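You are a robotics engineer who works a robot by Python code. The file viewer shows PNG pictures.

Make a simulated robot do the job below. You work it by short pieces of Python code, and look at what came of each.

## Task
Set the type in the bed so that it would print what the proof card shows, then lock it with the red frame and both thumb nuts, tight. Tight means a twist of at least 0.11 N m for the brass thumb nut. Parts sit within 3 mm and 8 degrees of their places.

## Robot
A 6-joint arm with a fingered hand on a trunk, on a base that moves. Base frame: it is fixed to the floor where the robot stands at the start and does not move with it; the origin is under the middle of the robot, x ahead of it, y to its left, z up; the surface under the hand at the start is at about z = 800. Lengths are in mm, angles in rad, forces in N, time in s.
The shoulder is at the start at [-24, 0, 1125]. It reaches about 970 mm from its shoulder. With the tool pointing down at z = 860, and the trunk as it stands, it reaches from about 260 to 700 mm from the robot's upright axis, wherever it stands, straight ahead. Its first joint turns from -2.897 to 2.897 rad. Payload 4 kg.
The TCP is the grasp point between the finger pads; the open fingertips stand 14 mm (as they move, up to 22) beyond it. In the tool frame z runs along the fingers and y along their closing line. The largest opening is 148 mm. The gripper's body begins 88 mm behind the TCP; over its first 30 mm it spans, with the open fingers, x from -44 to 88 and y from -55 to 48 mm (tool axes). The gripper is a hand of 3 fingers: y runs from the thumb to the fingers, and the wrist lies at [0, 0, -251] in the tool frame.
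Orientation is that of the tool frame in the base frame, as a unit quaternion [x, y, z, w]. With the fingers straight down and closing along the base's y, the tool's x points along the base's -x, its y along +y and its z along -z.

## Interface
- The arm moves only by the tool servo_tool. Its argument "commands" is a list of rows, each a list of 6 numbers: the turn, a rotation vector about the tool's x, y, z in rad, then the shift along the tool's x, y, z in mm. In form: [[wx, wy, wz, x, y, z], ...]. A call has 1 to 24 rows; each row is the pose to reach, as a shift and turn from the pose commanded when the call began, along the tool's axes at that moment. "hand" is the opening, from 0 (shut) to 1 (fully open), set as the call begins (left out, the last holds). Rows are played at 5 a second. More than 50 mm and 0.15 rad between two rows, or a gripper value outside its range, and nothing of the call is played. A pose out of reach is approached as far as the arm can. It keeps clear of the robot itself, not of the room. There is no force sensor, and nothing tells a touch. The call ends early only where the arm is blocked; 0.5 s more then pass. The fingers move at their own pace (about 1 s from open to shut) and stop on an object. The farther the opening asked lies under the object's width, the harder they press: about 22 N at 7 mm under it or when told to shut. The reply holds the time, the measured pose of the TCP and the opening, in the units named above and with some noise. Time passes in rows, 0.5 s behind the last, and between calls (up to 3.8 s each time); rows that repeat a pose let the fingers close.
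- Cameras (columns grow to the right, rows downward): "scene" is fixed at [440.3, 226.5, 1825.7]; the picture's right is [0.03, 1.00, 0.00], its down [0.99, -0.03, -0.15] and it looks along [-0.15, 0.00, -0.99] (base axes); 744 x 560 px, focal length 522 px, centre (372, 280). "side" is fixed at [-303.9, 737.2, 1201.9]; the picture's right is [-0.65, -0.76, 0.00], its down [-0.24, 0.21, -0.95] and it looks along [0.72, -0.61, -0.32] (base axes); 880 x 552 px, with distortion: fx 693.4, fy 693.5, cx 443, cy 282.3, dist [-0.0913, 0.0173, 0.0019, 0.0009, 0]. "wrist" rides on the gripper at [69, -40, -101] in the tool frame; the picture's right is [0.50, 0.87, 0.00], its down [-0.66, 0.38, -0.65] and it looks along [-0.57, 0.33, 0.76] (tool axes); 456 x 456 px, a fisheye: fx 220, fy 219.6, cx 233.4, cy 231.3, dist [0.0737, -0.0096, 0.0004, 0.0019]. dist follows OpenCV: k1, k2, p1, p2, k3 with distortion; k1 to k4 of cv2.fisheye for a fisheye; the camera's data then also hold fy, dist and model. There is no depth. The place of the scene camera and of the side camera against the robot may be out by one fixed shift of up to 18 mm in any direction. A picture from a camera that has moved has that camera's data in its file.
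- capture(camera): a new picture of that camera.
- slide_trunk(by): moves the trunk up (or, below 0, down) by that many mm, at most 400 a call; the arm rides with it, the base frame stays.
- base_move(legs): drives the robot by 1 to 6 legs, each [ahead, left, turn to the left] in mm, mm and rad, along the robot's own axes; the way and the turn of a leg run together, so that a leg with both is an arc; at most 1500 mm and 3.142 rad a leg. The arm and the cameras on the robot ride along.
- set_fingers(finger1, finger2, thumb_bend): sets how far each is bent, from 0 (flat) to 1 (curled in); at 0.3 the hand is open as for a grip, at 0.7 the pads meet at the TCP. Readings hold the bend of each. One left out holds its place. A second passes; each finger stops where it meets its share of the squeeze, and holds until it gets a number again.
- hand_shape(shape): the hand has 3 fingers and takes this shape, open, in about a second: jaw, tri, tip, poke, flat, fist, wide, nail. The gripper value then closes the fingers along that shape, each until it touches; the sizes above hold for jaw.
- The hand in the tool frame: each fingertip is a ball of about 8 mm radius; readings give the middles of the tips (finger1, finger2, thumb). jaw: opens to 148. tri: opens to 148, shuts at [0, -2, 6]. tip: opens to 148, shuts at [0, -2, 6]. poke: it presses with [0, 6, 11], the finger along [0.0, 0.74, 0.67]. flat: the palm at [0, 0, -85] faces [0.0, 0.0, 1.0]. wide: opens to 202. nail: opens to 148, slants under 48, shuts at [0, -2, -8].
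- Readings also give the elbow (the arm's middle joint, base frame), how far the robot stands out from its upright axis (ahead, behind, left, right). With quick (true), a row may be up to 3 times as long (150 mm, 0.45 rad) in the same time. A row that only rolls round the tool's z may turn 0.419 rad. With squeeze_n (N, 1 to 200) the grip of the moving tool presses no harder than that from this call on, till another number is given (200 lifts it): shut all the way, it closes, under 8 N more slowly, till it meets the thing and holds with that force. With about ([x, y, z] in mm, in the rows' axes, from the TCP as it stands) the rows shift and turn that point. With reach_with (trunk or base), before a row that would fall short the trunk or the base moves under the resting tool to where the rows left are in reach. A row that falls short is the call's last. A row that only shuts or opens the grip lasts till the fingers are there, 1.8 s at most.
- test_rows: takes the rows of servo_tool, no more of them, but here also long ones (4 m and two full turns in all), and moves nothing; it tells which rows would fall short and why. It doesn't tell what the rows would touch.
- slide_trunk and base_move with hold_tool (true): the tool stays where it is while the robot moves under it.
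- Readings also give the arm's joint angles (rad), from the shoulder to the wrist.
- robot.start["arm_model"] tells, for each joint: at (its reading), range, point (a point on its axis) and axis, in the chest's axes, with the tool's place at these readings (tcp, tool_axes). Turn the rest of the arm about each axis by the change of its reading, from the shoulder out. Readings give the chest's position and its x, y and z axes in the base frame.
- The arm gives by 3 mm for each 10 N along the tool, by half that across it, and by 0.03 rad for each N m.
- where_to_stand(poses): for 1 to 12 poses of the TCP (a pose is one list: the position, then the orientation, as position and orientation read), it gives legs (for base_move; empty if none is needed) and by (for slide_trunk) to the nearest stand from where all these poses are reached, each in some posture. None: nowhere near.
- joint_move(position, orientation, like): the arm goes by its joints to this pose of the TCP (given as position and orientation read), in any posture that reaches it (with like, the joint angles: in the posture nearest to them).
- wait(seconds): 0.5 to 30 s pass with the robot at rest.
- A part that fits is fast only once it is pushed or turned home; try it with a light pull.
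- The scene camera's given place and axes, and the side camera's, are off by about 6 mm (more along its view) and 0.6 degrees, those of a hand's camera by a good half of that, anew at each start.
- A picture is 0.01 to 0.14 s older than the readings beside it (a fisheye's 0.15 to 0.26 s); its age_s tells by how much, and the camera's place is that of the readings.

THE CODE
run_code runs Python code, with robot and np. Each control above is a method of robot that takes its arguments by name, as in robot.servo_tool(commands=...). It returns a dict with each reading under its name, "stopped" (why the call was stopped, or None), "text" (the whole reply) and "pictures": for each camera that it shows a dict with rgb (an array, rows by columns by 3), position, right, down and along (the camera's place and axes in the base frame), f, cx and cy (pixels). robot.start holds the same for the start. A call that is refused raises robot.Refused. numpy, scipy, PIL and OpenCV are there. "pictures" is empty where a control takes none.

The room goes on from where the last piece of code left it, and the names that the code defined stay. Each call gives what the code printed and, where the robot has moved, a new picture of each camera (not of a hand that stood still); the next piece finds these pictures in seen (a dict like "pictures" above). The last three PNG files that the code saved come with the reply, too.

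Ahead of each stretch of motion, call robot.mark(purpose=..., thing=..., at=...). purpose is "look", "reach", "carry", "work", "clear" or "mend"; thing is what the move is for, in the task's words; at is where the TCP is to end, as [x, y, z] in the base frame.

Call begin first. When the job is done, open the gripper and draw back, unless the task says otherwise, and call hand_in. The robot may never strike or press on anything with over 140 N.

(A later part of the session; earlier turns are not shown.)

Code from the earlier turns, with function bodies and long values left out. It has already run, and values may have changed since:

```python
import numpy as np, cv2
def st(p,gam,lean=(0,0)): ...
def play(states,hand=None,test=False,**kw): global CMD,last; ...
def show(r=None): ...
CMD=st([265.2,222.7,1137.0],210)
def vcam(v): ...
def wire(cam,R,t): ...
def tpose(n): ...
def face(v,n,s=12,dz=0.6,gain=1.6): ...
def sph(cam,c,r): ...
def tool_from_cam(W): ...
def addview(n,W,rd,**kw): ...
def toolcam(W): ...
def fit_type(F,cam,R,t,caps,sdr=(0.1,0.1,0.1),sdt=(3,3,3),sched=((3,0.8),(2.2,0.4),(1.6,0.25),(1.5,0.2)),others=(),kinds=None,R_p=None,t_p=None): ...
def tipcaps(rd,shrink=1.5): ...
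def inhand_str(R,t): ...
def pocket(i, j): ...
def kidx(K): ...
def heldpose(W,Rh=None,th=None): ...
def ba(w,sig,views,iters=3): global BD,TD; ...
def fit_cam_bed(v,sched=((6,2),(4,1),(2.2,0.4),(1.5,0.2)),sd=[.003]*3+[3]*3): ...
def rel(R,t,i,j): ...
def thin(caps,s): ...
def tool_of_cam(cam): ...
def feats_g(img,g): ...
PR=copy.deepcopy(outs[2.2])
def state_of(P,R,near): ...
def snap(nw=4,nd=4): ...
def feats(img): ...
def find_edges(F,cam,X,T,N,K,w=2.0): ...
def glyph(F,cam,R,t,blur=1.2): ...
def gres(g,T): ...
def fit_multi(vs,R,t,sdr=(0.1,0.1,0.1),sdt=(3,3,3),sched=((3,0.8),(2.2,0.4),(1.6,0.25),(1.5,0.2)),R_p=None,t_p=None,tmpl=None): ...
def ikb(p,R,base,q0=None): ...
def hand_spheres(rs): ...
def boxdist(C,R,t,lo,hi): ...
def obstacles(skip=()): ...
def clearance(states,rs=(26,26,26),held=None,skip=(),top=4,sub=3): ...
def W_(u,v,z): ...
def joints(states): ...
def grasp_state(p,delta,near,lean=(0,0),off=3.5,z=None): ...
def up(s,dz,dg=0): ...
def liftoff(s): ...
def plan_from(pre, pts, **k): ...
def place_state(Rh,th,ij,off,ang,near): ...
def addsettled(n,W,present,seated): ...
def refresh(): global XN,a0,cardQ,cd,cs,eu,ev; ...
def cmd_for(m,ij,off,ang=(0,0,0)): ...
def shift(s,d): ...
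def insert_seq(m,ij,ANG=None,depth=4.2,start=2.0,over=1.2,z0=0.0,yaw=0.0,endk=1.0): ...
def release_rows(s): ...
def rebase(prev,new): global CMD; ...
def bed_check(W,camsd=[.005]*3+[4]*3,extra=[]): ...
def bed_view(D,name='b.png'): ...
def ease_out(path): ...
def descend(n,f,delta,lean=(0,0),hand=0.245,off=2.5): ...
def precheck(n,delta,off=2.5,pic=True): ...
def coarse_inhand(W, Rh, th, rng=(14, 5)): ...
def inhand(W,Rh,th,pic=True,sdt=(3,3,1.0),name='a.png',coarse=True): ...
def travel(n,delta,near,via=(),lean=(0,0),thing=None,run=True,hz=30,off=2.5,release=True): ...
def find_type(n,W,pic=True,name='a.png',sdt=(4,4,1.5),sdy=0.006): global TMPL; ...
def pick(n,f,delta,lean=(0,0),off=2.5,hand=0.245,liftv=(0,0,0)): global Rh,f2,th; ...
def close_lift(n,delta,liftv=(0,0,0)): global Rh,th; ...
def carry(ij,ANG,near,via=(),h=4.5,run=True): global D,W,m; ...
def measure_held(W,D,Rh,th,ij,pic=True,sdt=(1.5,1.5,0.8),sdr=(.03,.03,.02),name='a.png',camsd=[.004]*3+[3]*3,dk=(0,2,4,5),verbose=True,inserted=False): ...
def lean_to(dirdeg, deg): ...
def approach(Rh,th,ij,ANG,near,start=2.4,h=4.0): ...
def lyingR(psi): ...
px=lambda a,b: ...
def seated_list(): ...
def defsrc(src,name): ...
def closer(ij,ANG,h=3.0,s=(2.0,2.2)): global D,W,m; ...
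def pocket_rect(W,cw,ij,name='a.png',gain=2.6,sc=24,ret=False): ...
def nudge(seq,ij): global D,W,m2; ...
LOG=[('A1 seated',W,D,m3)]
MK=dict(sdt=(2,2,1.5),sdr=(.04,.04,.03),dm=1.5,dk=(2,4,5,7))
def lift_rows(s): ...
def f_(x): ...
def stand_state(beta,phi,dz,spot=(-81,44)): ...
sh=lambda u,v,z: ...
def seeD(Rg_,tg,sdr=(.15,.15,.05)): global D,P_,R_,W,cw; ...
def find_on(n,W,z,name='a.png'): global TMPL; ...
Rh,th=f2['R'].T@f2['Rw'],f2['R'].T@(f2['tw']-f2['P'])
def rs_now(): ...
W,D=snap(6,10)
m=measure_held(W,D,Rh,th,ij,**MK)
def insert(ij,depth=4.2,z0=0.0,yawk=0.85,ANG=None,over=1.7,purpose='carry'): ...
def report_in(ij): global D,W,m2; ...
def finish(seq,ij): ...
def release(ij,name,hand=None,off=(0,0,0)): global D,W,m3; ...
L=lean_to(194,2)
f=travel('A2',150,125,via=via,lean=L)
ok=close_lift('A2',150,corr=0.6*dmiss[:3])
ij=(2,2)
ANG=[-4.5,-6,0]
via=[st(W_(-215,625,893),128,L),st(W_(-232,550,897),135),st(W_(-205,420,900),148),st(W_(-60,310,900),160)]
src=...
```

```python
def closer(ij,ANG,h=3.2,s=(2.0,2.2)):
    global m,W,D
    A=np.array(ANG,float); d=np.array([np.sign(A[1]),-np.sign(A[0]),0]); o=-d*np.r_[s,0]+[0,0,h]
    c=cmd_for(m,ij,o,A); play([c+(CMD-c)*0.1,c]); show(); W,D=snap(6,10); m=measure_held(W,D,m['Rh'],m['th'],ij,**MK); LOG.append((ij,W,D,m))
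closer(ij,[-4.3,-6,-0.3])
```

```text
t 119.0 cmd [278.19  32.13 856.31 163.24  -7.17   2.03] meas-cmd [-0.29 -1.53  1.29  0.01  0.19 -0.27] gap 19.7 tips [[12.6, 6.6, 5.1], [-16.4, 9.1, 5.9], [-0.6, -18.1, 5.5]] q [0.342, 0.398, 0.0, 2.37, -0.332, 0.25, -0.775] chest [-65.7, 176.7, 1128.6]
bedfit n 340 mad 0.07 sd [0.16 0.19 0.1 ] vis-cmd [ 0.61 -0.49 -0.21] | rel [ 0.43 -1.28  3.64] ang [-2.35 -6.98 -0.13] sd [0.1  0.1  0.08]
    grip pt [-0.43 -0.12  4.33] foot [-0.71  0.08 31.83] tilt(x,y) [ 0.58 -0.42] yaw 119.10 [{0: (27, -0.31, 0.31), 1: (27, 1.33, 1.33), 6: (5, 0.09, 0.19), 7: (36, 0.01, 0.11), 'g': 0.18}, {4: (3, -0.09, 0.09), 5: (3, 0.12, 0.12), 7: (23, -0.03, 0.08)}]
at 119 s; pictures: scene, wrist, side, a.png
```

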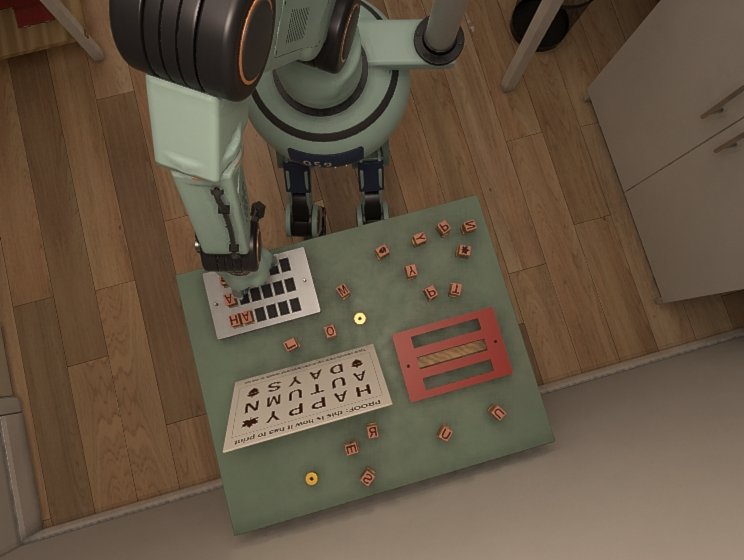

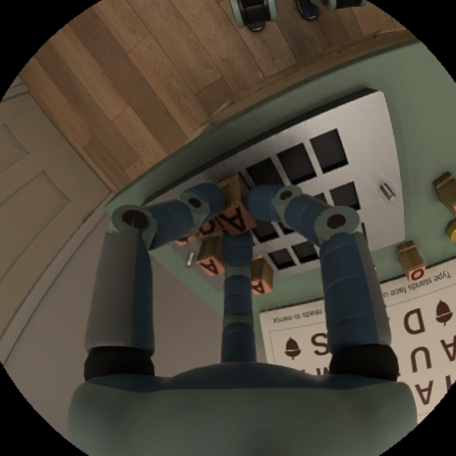

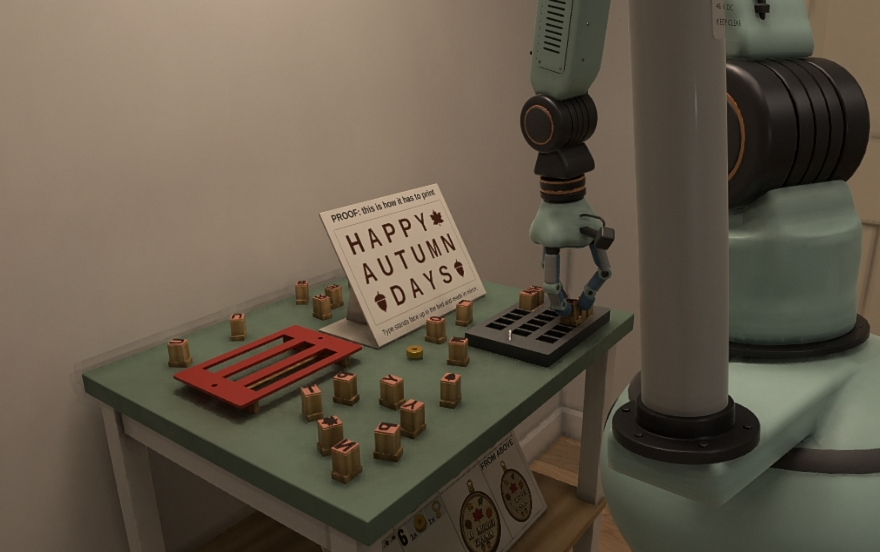

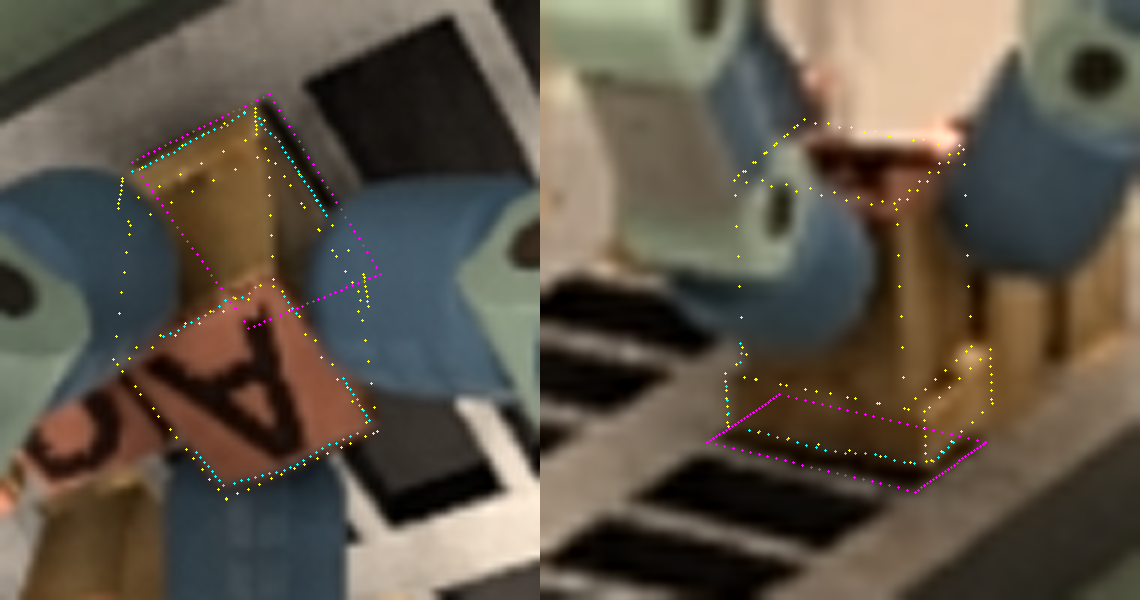

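```python
src='''
def insert(ij,depth=4.2,z0=0.0,yawk=0.85,ANG=None,over=1.6,purpose='carry'):
    A=np.r_[m['a'][:2],m['a'][2]*(1-yawk)] if ANG is None else np.array(ANG,float); d=np.array([np.sign(A[1]),-np.sign(A[0]),0]); Z=np.array([0,0,1.])
    s0=-d*np.r_[np.clip(-d[:2]*m['e'][:2],0.7,2.2),0]
    seq=[s0+Z*(1.5+z0),0.6*s0+Z*(0.4+z0),Z*(z0-0.2),0.75*over*d+Z*(z0-0.5),over*d+Z*(z0-1.0),0.8*over*d+Z*(z0-2.1),0.4*over*d-Z*3.4,0.1*over*d-Z*(depth-0.1),0.1*over*d-Z*depth]
    print(joints([cmd_for(m,ij,o,A) for o in seq])); mark(purpose,THING,cmd_for(m,ij,seq[-1],A))
    return finish([(o,A) for o in seq],ij)
'''
defsrc(src,'insert2')
ok=insert(ij,over=1.4)
```

```text
j4 2.36..2.37 j5 -0.37..-0.35 j6 0.24..0.25 j7 -0.75..-0.72 err 0.0
t 121.0 cmd [279.43  33.03 848.47 163.35  -7.17   2.03] meas-cmd [-0.33 -0.83 -0.47 -0.11  0.19 -0.26] gap 20.5 tips [[12.6, 6.6, 5.1], [-16.4, 9.1, 5.9], [-0.6, -18.1, 5.5]] q [0.337, 0.421, 0.0, 2.367, -0.36, 0.232, -0.74] chest [-65.5, 176.7, 1128.6]
bedfit n 310 mad 0.08 sd [0.16 0.19 0.11] vis-cmd [ 0.03 -0.05  1.43] | rel [-1.55 -1.09 -2.73] ang [-4.46 -5.49 -1.11] sd [0.75 0.68 0.68]
    grip pt [-0.48  0.19  4.46] foot [ 0.28 -0.09 31.95] tilt(x,y) [-1.57  0.57] yaw 120.21 [{0: (27, -0.55, 0.55), 1: (30, 0.96, 0.96), 'g': 0.16}, {4: (3, -0.13, 0.13)}]
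depth 2.7 rigid-hand estimate [-0.8 -0.5 -2.6] arm pushed up by 1.6 slip [ 1.  -0.2  0.1]
at 121 s; pictures: scene, wrist, side, c.png, b.png
```

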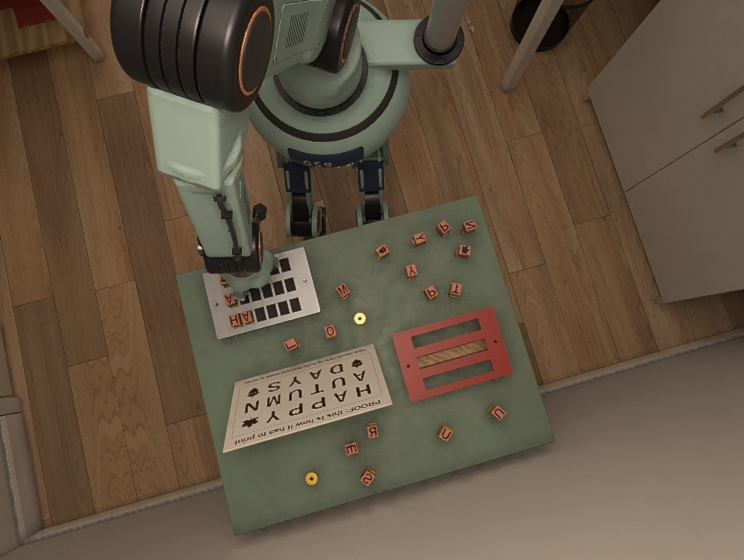

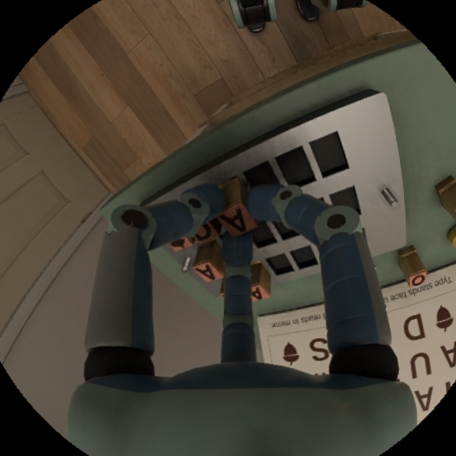

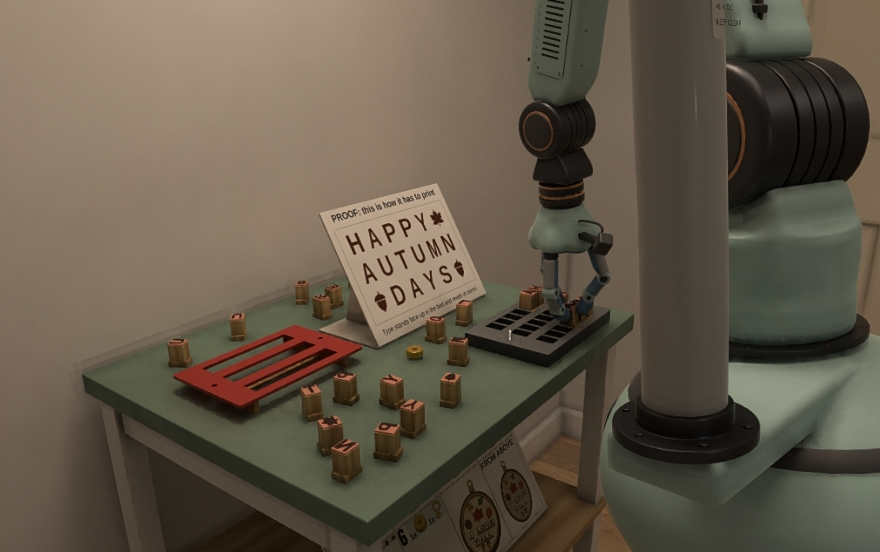

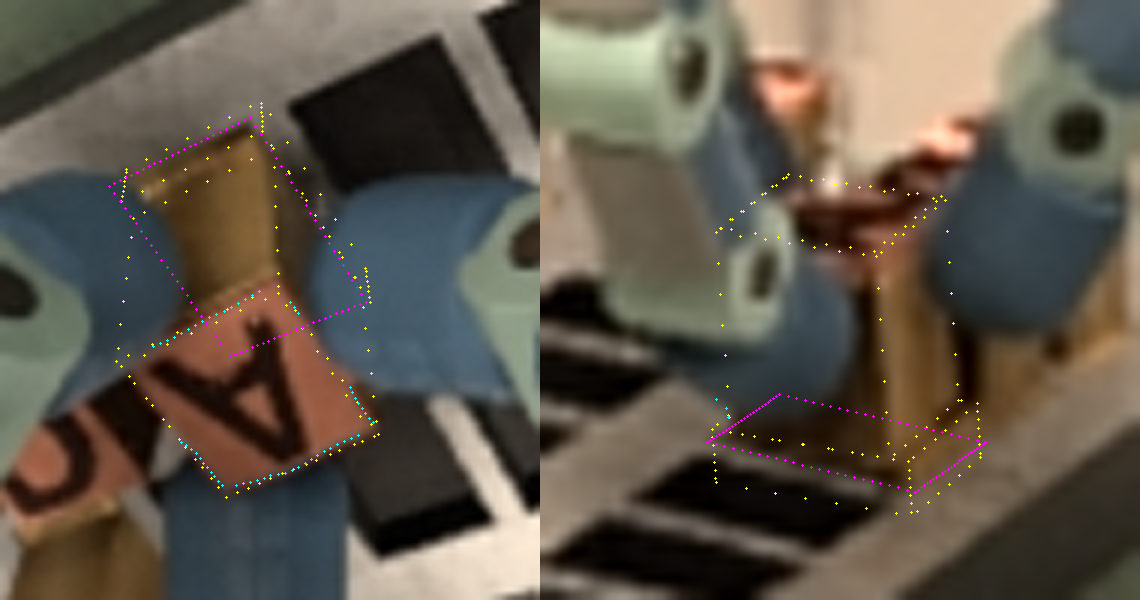

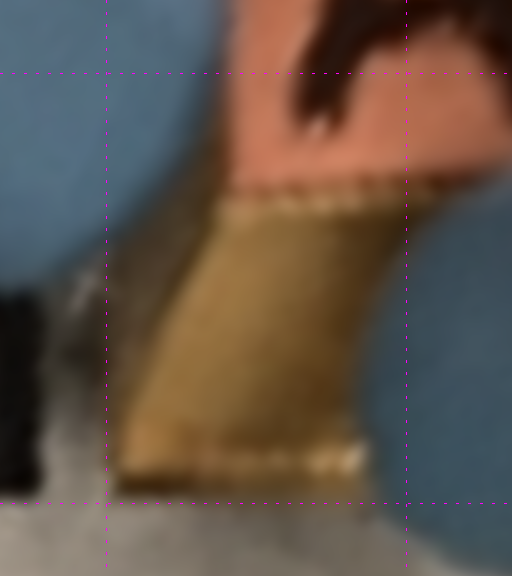

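```python
release(ij,'A',off=(0.8,-0.3,0))
THING='type Y'; print([(n,np.round(PR['t_'+n],1)) for n in ('Y1','Y2')])
travel('Y1',30,44,run=False); travel('Y2',30,140,run=False)
```

```text
t 121.9 cmd [279.34  32.18 848.47 163.35  -7.17   2.03] meas-cmd [-0.14 -0.68  1.33 -0.11  0.19 -0.26] gap 33.0 tips [[20.1, 11.8, 5.5], [-21.8, 12.5, 6.3], [-0.1, -25.2, 6.2]] q [0.34, 0.421, 0.0, 2.365, -0.356, 0.232, -0.747] chest [-65.6, 176.8, 1128.6]
bedfit n 324 mad 0.08 sd [0.18 0.18 0.11] vis-cmd [ 0.26 -0.32  0.61] | rel [-0.95 -0.8  -6.8 ] ang [-0.86  1.22 -0.26] sd [0.8  0.92 0.85]
    grip pt [-1.93 -1.93  7.86] foot [ 0.77  0.89 35.08] tilt(x,y) [-5.62 -5.87] yaw 119.54 [{0: (41, -0.5, 0.5), 1: (21, 0.81, 0.81), 'g': 0.21}, {}]
seated [-0.95 -0.8  -6.8 ] finger gap across [25.9, 27.5, 26.2]
[('Y1', array([281.5, 335.6,  12.7])), ('Y2', array([218.4, 354.4, 110.1]))]
Y1 gamma 43 21 [('(2, 2)', (16.3, 0.0, 19)), ('(2, 1)', (16.7, 0.0, 19)), ('Y1', (19.0, 19.0, 0)), ('(1, 0)', (27.7, 0.0, 19))] j4 2.33..2.45 j5 -0.34..0.05 j6 0.26..0.36 j7 -1.14..2.01 err 0.0 | grasp [('ac1', (10.2, 1.0, 24)), ('P1', (22.2, 1.0, 2)), ('Y2', (32.5, 1.0, 22))]
Y2 gamma 140 14 [('(2, 2)', (16.3, 0.0, 19)), ('(2, 1)', (16.7, 0.0, 19)), ('Y2', (19.0, 12.0, 0)), ('P2', (26.1, 12.0, 0))] j4 2.37..2.55 j5 -0.35..0.05 j6 0.23..0.35 j7 -1.17..0.60 err 0.0 | grasp [('P2', (6.8, 1.0, 4)), ('Y1', (17.0, 1.0, 24)), ('ac1', (24.5, 1.0, 24))]
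at 122 s; pictures: scene, wrist, side, c.png
```

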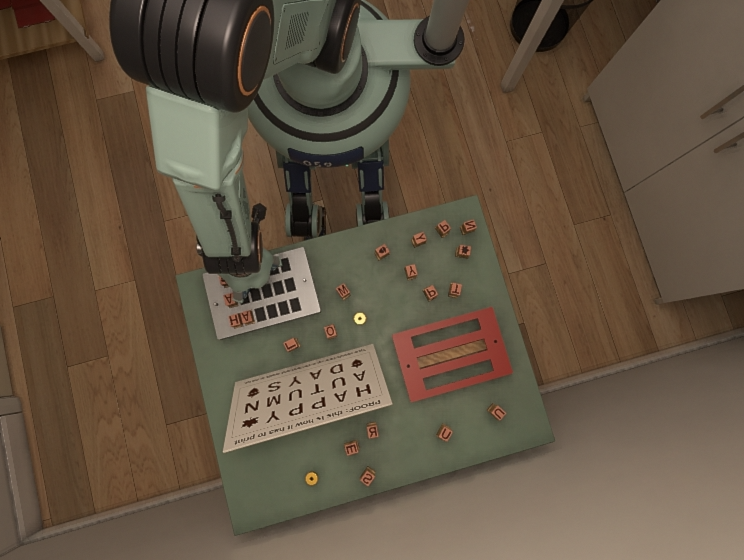

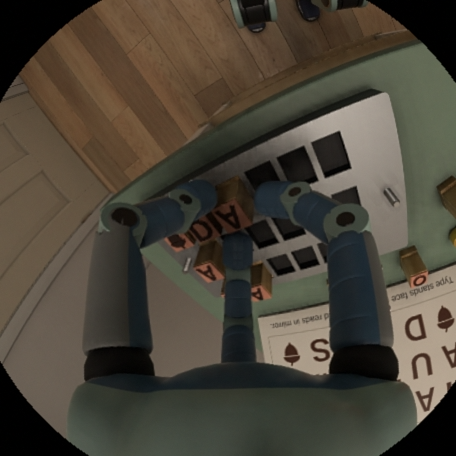

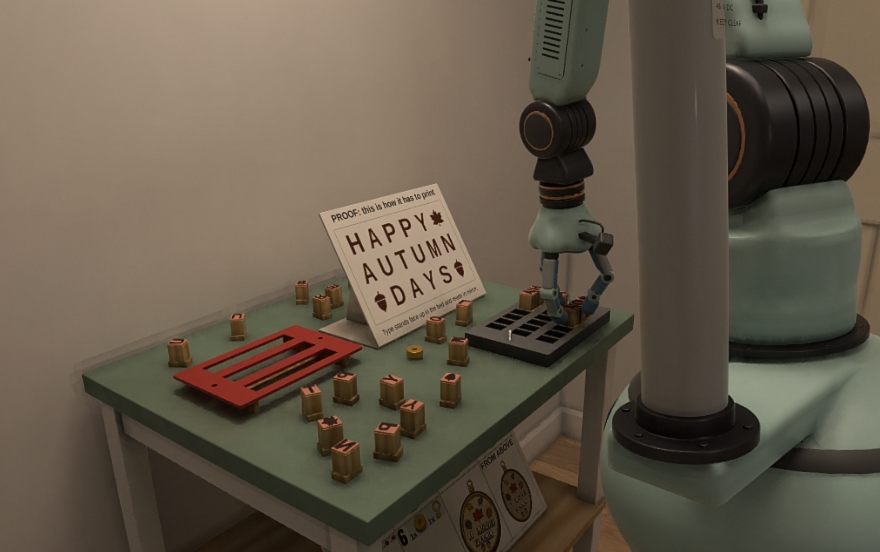

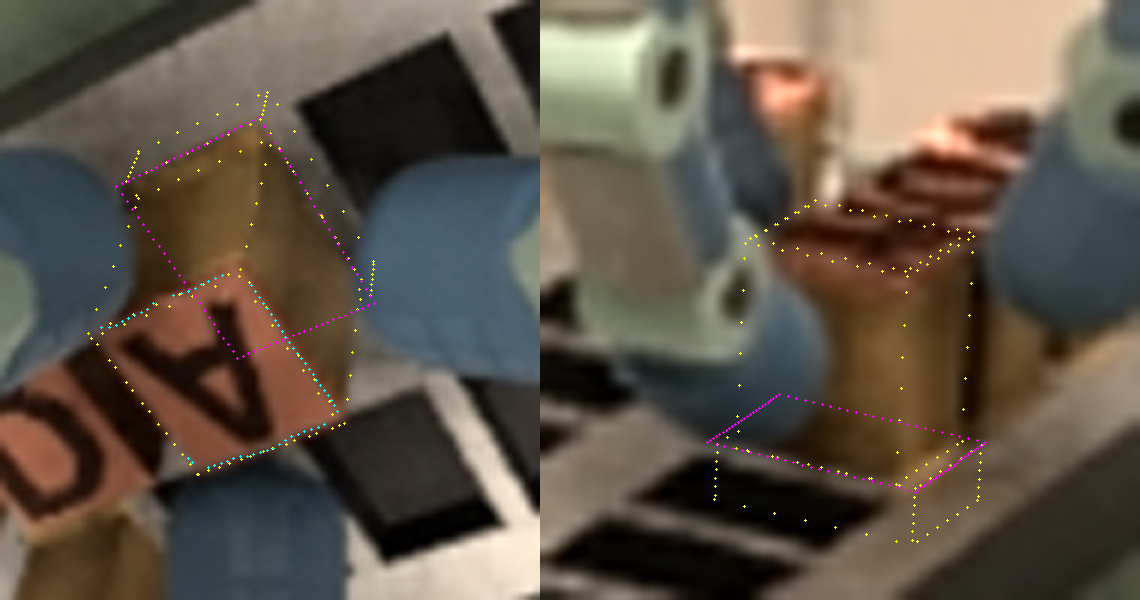

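```python
L=lean_to(30,2.5)
f=travel('Y2',30,140,lean=L,via=[st(W_(-130,320,893),152)])
```

```text
Y2 gamma 140 14 [('(2, 2)', (16.3, 0.0, 19)), ('(2, 1)', (16.7, 0.0, 19)), ('Y2', (18.4, 12.0, 0)), ('P2', (25.6, 12.0, 0))] j4 2.37..2.48 j5 -0.34..0.05 j6 0.26..0.35 j7 -1.17..0.51 err 0.0 | grasp [('P2', (6.6, 1.0, 4)), ('Y1', (16.2, 1.0, 24)), ('ac1', (24.7, 1.0, 24))]
t 124.9 cmd [216.3  353.72 864.72 140.08  -1.25   2.17] meas-cmd [-1.    0.78  0.38 -0.13  0.22 -0.04] gap 33.5 tips [[21.2, 12.2, 6.1], [-20.3, 11.8, 6.2], [-0.1, -25.2, 6.2]] q [-0.613, 0.354, 0.0, 2.445, -0.258, 0.283, 0.511] chest [-65.7, 176.9, 1128.6]
Y2 found vs map [-0.01  0.84 -0.3 ] -0.15 {0: (40, -0.26, 0.33), 1: (40, 0.55, 0.55), 2: (49, 0.49, 0.49), 4: (58, 0.01, 0.12), 5: (10, -0.36, 0.39)} | vis tool-cmd [-0.91  0.76  0.68]
at 125 s; pictures: scene, wrist, side, a.png, b.png
```

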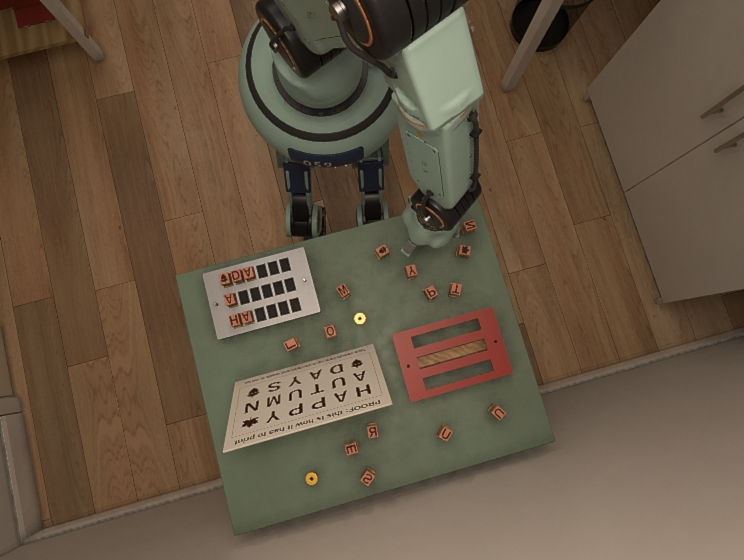

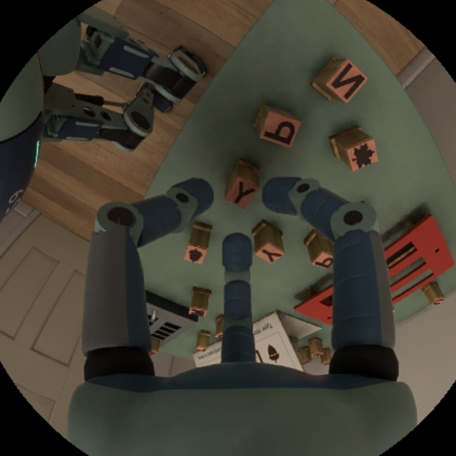

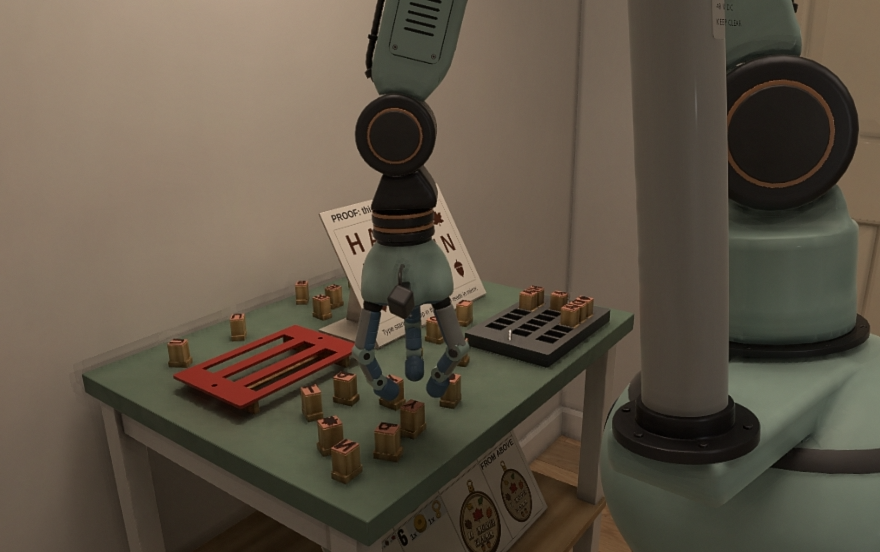

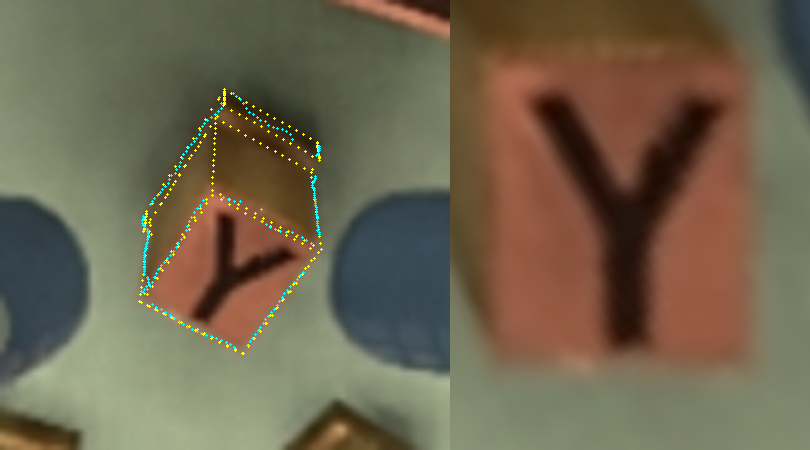

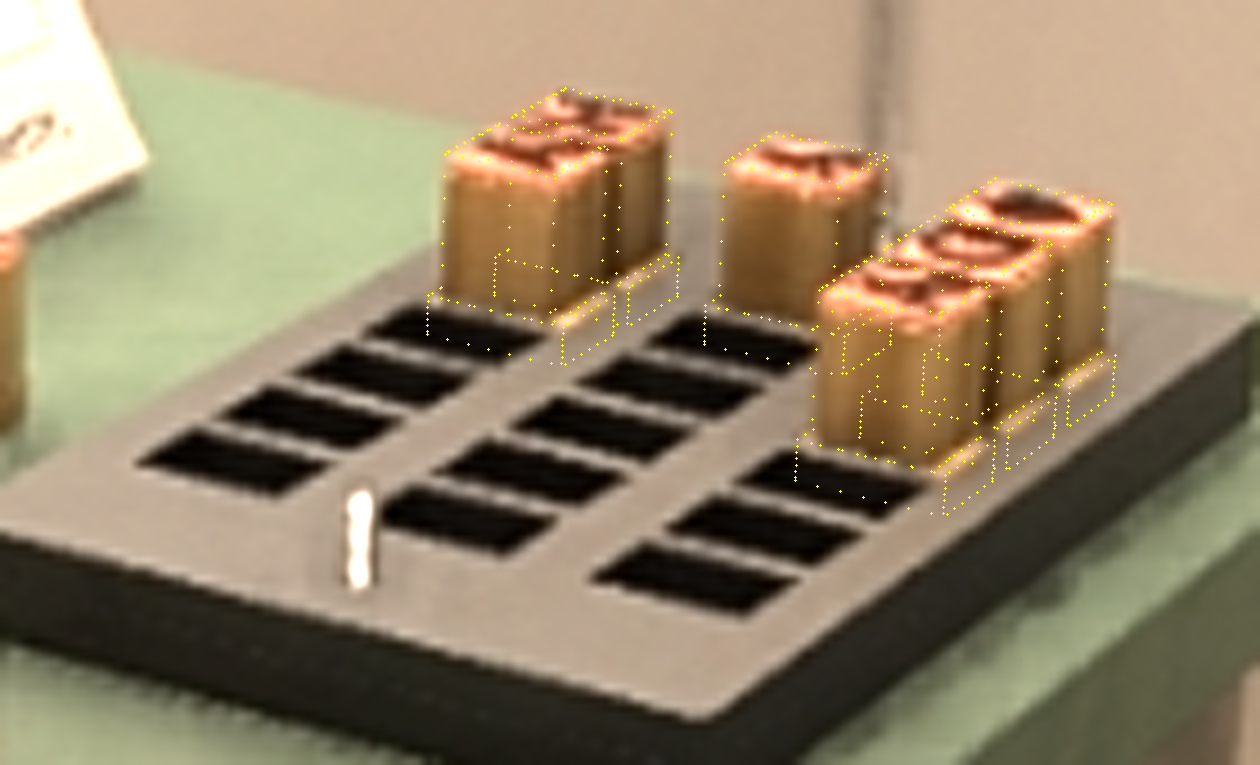

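```python
ok=pick('Y2',f,30,lean=L)
if ok and abs(inh_tilt(Rh)) <6 if 'inh_tilt' in globals() else ok:
    ij=(2,3); ANG=[-4.5,-6,0]; carry(ij,ANG,44,via=[st(W_(-150,315,897),100,lean_to(30,3))],run=False)
```

```text
descend clearance [('P2', (6.9, 4.0, 5)), ('Y1', (15.3, 4.0, 24)), ('table', (18.8, 4.0, 0))]
Y2 found vs map [ 0.15  1.96 -0.52] -0.18 {0: (43, -0.12, 0.14), 1: (43, 0.36, 0.36), 2: (52, 0.54, 0.54), 4: (41, 0.02, 0.11), 5: (8, 0.01, 0.19)} | vis tool-cmd [ 0.04  1.19 -0.45]
grip pt [0.93 1.91 6.02] foot [ 1.02  3.02 33.49] tilt(x,y) [-0.2  -2.32] yaw 0.02 | miss [-0.79  0.69  0.6  -0.02]
t 128.2 cmd [216.72 354.22 874.5  140.    -1.25   2.17] meas-cmd [ 0.28 -0.52  1.4   0.04  0.31 -0.11] gap 22.4 tips [[16.3, 7.6, 5.2], [-16.6, 7.6, 5.6], [-0.7, -16.4, 4.5]] q [-0.611, 0.321, 0.0, 2.447, -0.232, 0.311, 0.482] chest [-65.6, 176.8, 1128.6]
offset 2.0 hand 0.068
coarse 0.93 (0, 0, array([-2. ,  0.5,  0. ]))
in hand grip pt [0.37 0.15 4.88] foot [ 0.67  0.49 32.37] tilt(x,y) [-0.62 -0.7 ] yaw 0.80 {0: (37, -0.05, 0.28), 1: (35, 0.35, 0.41), 2: (45, -0.03, 0.14), 'g': 0.18} [0.22, 0.22, 0.22]
17 [('(2, 2)', (1.0, 16.0, 0)), ('ac1', (16.2, 1.3, 73)), ('(2, 1)', (21.1, 15.0, 2)), ('table', (23.6, 16.0, 70))] j4 2.38..2.46 j5 -0.31..-0.12 j6 0.29..0.39 j7 0.50..1.32 err 0.0 | inserted [('(2, 2)', (0.0, 0.0, 19)), ('(2, 1)', (19.7, 0.0, 22)), ('(0, 1)', (32.6, 0.0, 8))] open [('(2, 2)', (1.8, 0.0, 19)), ('(2, 1)', (19.5, 0.0, 21))]
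at 128 s; pictures: scene, wrist, side, a.png, b.png
```

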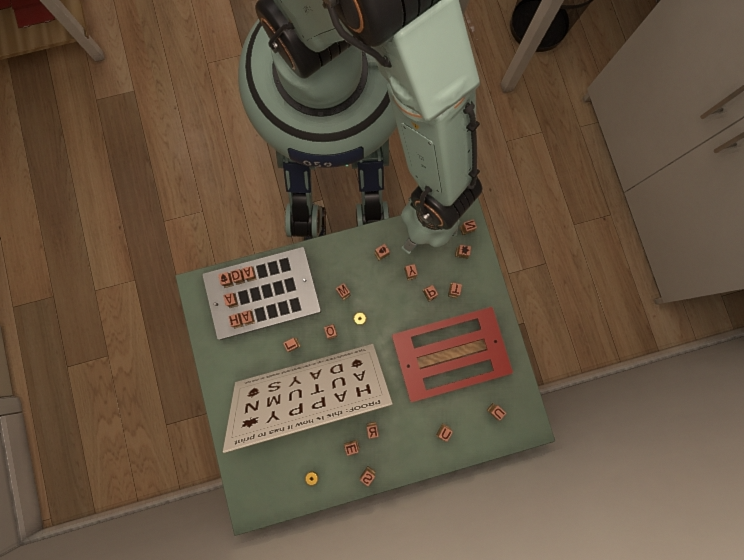

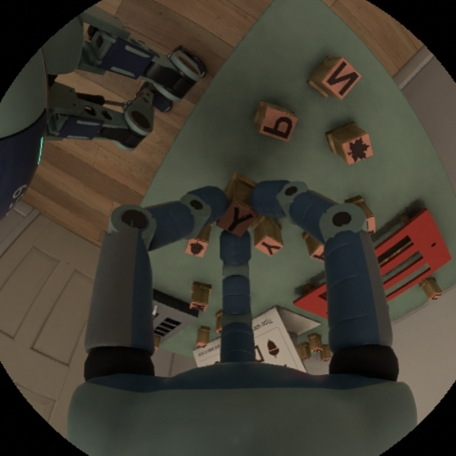

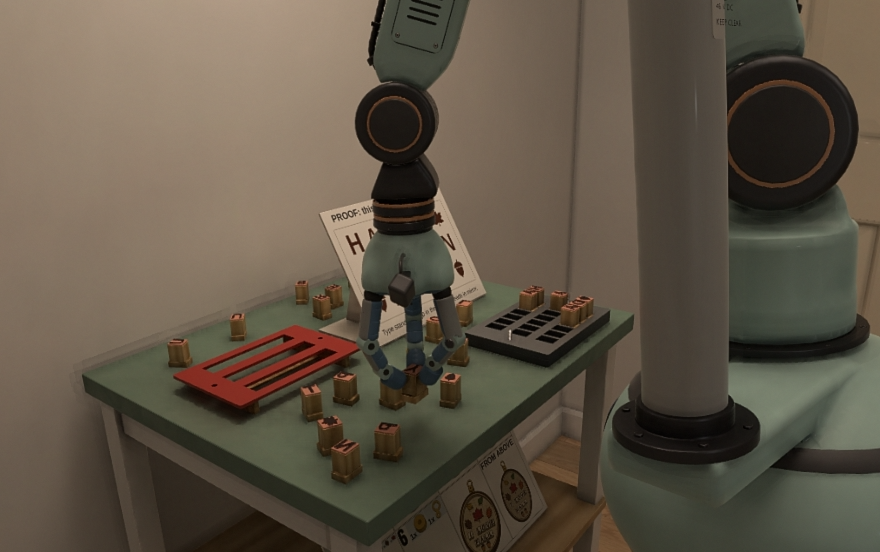

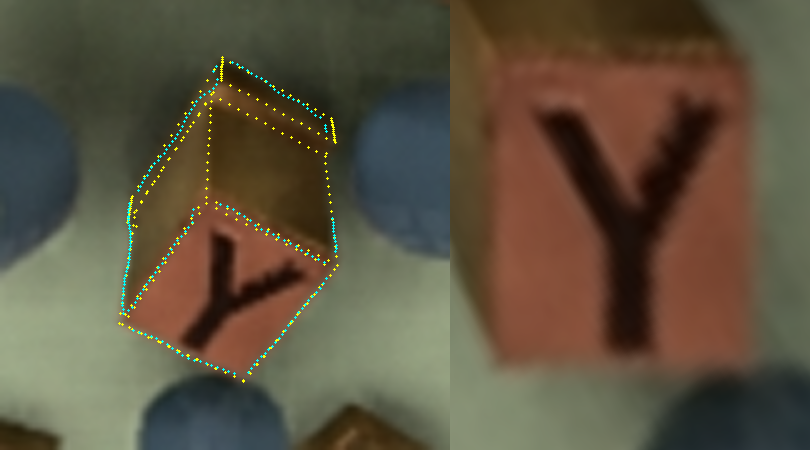

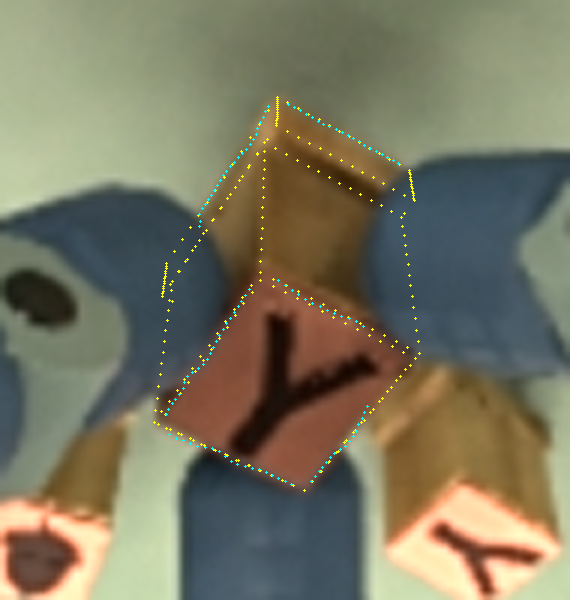

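```python
carry(ij,ANG,44,via=[st(W_(-150,315,897),100,lean_to(30,3))])
```

```text
17 [('(2, 2)', (1.0, 16.0, 0)), ('ac1', (16.2, 1.3, 73)), ('(2, 1)', (21.1, 15.0, 2)), ('table', (23.6, 16.0, 70))] j4 2.38..2.46 j5 -0.31..-0.12 j6 0.29..0.39 j7 0.50..1.32 err 0.0 | inserted [('(2, 2)', (0.0, 0.0, 19)), ('(2, 1)', (19.7, 0.0, 22)), ('(0, 1)', (32.6, 0.0, 8))] open [('(2, 2)', (1.8, 0.0, 19)), ('(2, 1)', (19.5, 0.0, 21))]
t 131.9 cmd [273.56  51.98 857.86  44.81  -6.39   3.69] meas-cmd [-0.56 -2.48  1.34 -0.19  0.15 -0.1 ] gap 22.0 tips [[16.3, 7.6, 5.2], [-16.6, 7.6, 5.6], [-0.7, -16.4, 4.5]] q [0.297, 0.389, 0.0, 2.375, -0.291, 0.291, 1.3] chest [-65.5, 176.8, 1128.6]
bedfit n 487 mad 0.09 sd [0.13 0.18 0.1 ] vis-cmd [-0.98 -0.15  0.6 ] | rel [ 1.41 -3.44  6.19] ang [-6.02 -6.72 -0.35] sd [0.09 0.11 0.07]
    grip pt [0.99 0.2  4.14] foot [ 0.55  0.94 31.62] tilt(x,y) [ 0.91 -1.54] yaw 0.93 [{0: (35, 0.4, 0.4), 1: (24, 0.55, 0.61), 6: (3, 0.21, 0.21), 7: (39, 0.01, 0.1), 'g': 0.18}, {4: (2, 0.03, 0.03), 5: (3, 0.08, 0.16), 7: (19, -0.05, 0.08)}]
at 132 s; pictures: scene, wrist, side, a.png
```

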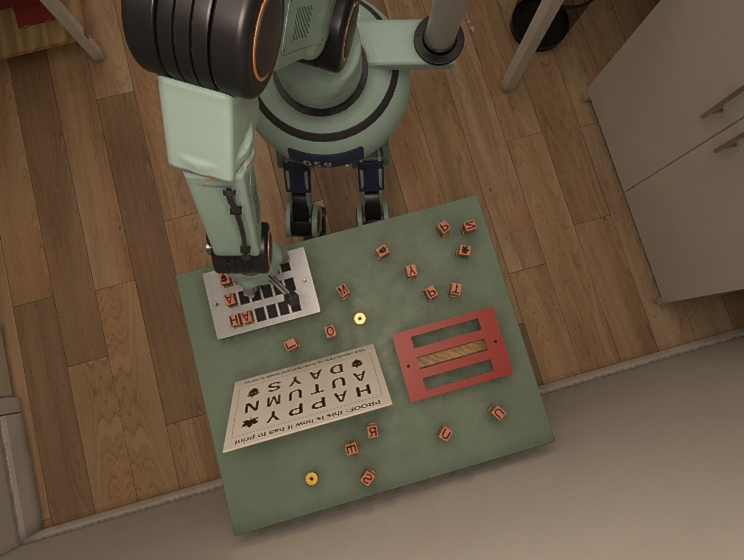

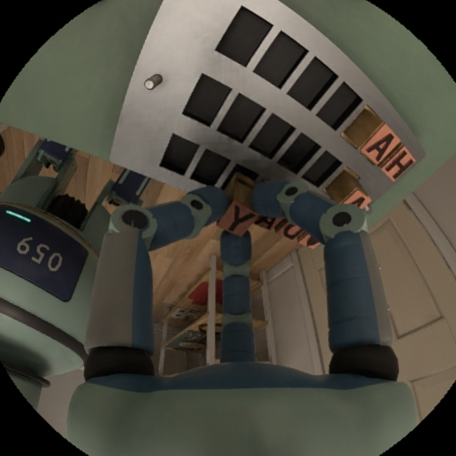

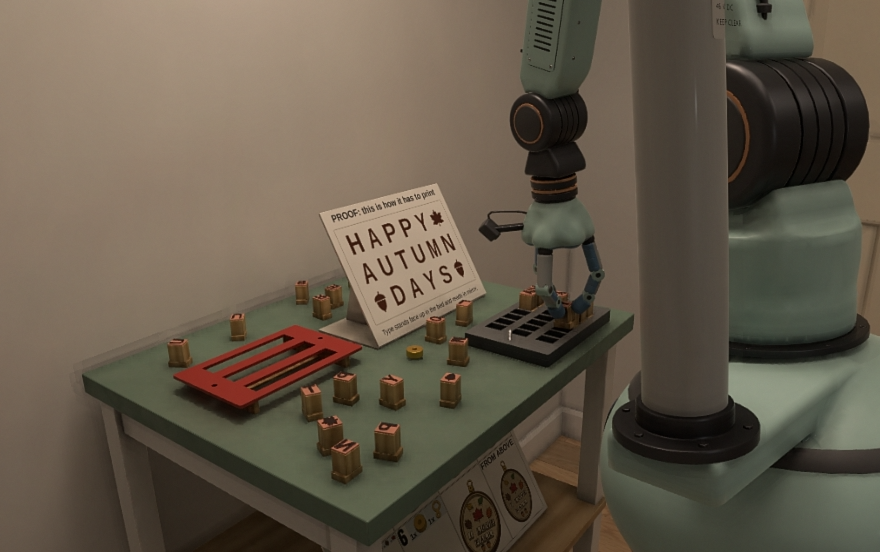

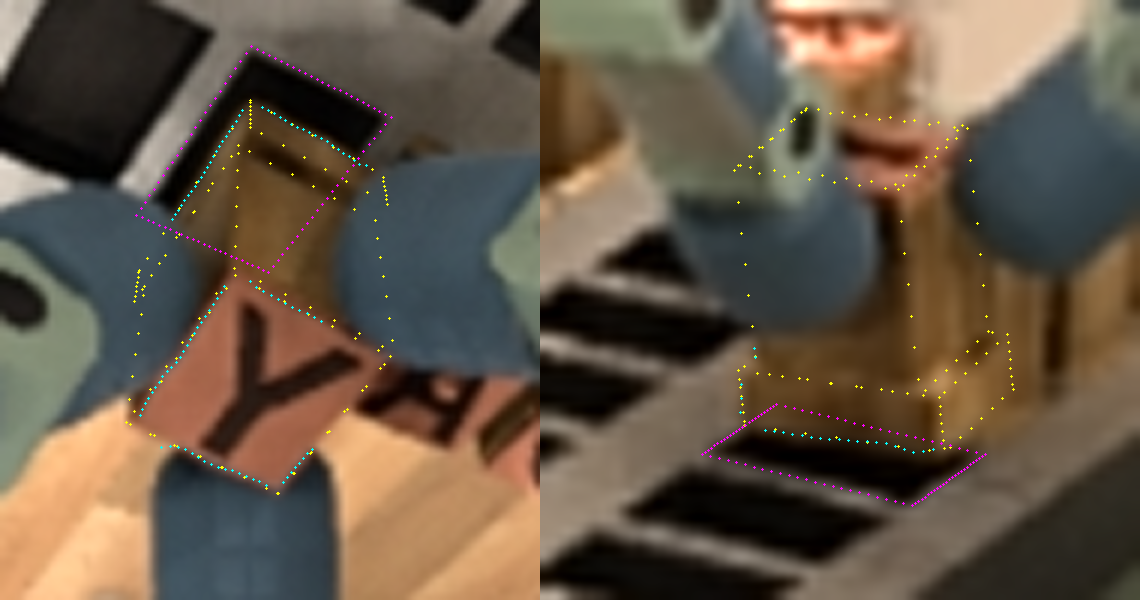

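```python
ok=insert(ij)
if ok: release(ij,'Y',off=(0.8,-0.5,0))
```

```text
j4 2.37..2.37 j5 -0.34..-0.32 j6 0.27..0.28 j7 1.33..1.36 err 0.0
t 133.8 cmd [276.66  54.39 847.47  45.11  -6.4    3.68] meas-cmd [ 0.14 -0.89  0.73 -0.02  0.13  0.  ] gap 21.9 tips [[16.3, 8.8, 5.6], [-16.6, 7.6, 5.6], [0.2, -15.0, 3.2]] q [0.283, 0.421, 0.0, 2.367, -0.323, 0.271, 1.335] chest [-65.7, 176.8, 1128.6]
bedfit n 458 mad 0.08 sd [0.11 0.17 0.09] vis-cmd [-0.12  0.67  1.56] | rel [ 0.05 -0.31 -3.43] ang [-7.61 -6.74  0.  ] sd [0.71 0.51 0.52]
    grip pt [0.26 0.95 4.56] foot [-0.93  1.64 32.02] tilt(x,y) [ 2.47 -1.45] yaw 1.02 [{0: (26, 0.34, 0.34), 1: (21, 0.37, 0.37), 'g': 0.21}, {4: (5, 0.1, 0.13)}]
depth 3.4 rigid-hand estimate [-0.7  1.2 -3.2] arm pushed up by 1.0 slip [-1.5  0.7  0.4]
t 135.1 cmd [276.36  53.49 847.47  45.11  -6.4    3.68] meas-cmd [ 0.44 -1.59 -0.17 -0.02  0.14 -0.11] gap 32.7 tips [[20.6, 11.8, 5.7], [-21.7, 11.9, 6.3], [0.0, -24.2, 6.4]] q [0.286, 0.422, 0.0, 2.367, -0.323, 0.267, 1.333] chest [-65.6, 176.8, 1128.6]
bedfit n 430 mad 0.09 sd [0.11 0.17 0.09] vis-cmd [0.09 0.28 0.01] | rel [ 0.66  0.04 -8.57] ang [-0.14 -0.54  1.01] sd [1.   1.02 0.86]
    grip pt [-2.31  2.94  8.15] foot [ 0.09  0.75 35.46] tilt(x,y) [-5.01  4.55] yaw 0.26 [{0: (43, -0.06, 0.09), 1: (15, 0.22, 0.48), 'g': 0.22}, {}]
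seated [ 0.66  0.04 -8.57] finger gap across [26.3, 26.1, 25.5]
at 135 s; pictures: scene, wrist, side, b.png, c.png
```

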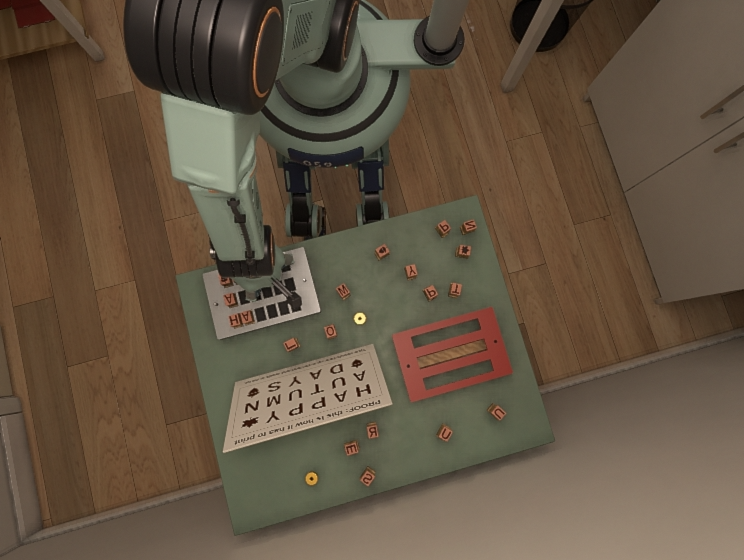

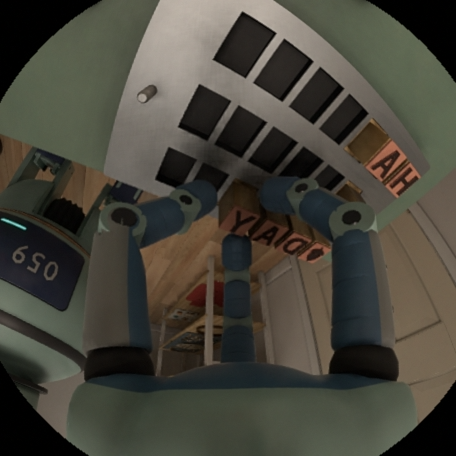

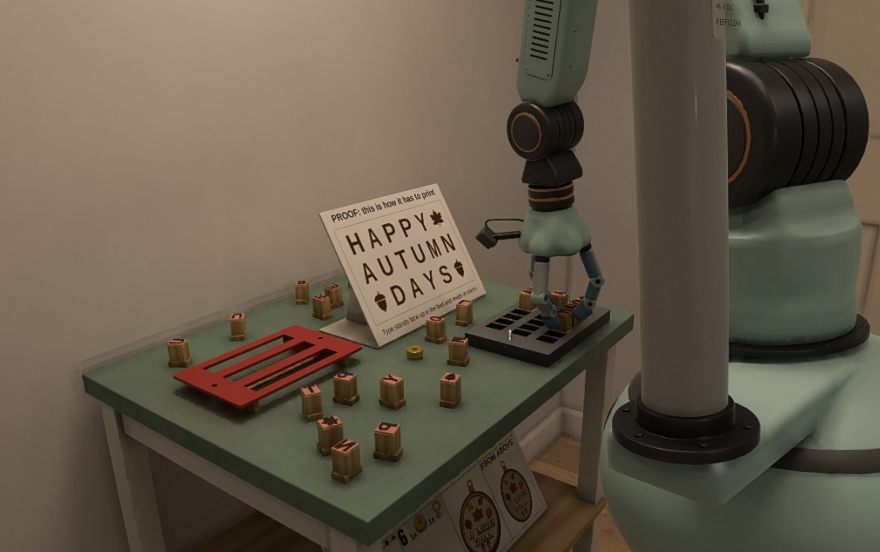

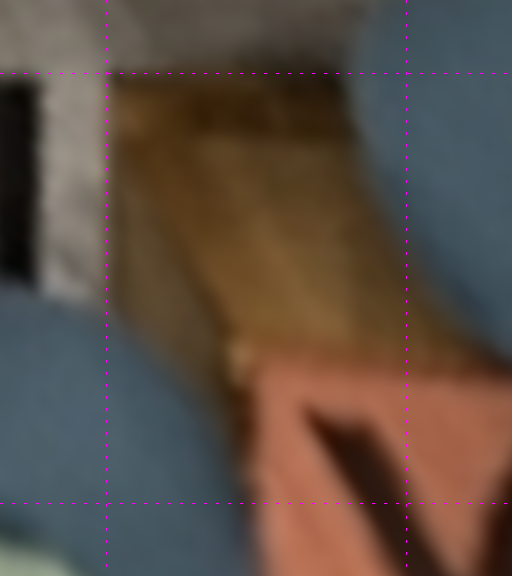

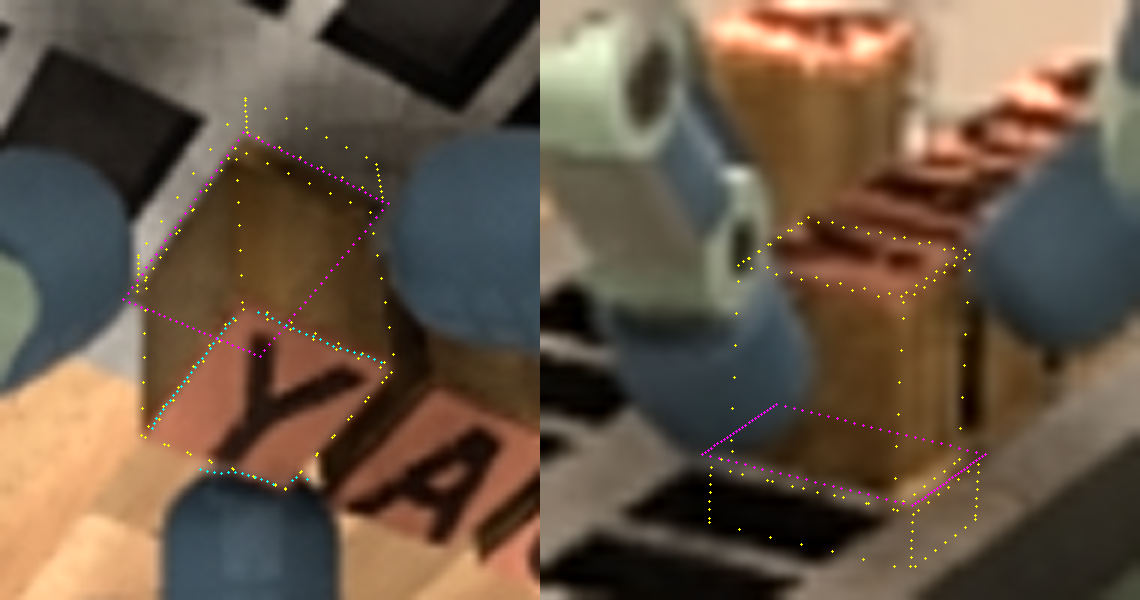

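```python
THING='type S'
for lv in (3,5):
    L=lean_to(194,lv); via=[st(W_(-225,440,893),85),st(W_(-225,620,890),112,L)]
    travel('S',150,112,via=via,lean=L,run=False)
```

```text
S gamma 112 21 [('wall', (8.4, 18.7, 11)), ('card', (9.9, 10.3, 30)), ('(2, 3)', (16.1, 0.0, 19)), ('(2, 2)', (16.4, 0.0, 19))] j4 0.87..2.39 j5 -0.31..0.02 j6 0.29..1.07 j7 0.23..1.32 err 0.0 | grasp [('wall', (7.7, 1.0, 11)), ('E', (15.2, 1.0, 43)), ('R', (20.9, 1.0, 45))]
S gamma 112 21 [('card', (9.9, 10.3, 30)), ('wall', (10.1, 18.0, 11)), ('(2, 3)', (16.1, 0.0, 19)), ('(2, 2)', (16.4, 0.0, 19))] j4 0.94..2.39 j5 -0.31..0.02 j6 0.29..1.00 j7 0.23..1.32 err 0.0 | grasp [('wall', (9.4, 1.0, 11)), ('E', (14.6, 1.0, 43)), ('R', (19.7, 1.0, 45))]
at 135 s; pictures: none, as the robot has not moved
```

```python
L=lean_to(194,4); via=[st(W_(-240,445,893),85),st(W_(-235,625,890),112,L)]
f=travel('S',150,112,via=via,lean=L)
```

```text
S gamma 112 22 [('wall', (9.3, 20.0, 11)), ('(2, 3)', (16.1, 0.0, 19)), ('(2, 2)', (16.4, 0.0, 19)), ('S', (17.5, 20.0, 38))] j4 0.91..2.39 j5 -0.31..0.02 j6 0.29..1.03 j7 0.23..1.32 err 0.0 | grasp [('wall', (8.5, 0.0, 11)), ('E', (14.9, 1.0, 43)), ('R', (20.3, 1.0, 45))]
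t 139.9 cmd [658.76 244.94 864.71 112.25   0.97  -3.88] meas-cmd [ 0.04 -5.04  1.89 -0.04 -0.01 -0.  ] gap 33.6 tips [[20.6, 11.8, 5.7], [-21.7, 11.9, 6.3], [0.0, -24.2, 6.4]] q [-0.091, 1.016, 0.0, 0.908, 0.0, 1.016, 0.223] chest [-65.6, 176.8, 1128.6]
S found vs map [ 1.78 -1.79 -0.48] -0.66 {0: (24, -0.16, 0.16), 1: (43, 0.39, 0.39), 2: (51, 0.35, 0.54), 4: (60, 0.13, 0.13), 5: (10, 0.42, 0.42)} | vis tool-cmd [ 0.87 -2.95  1.54]
at 140 s; pictures: scene, wrist, side, a.png, b.png
```

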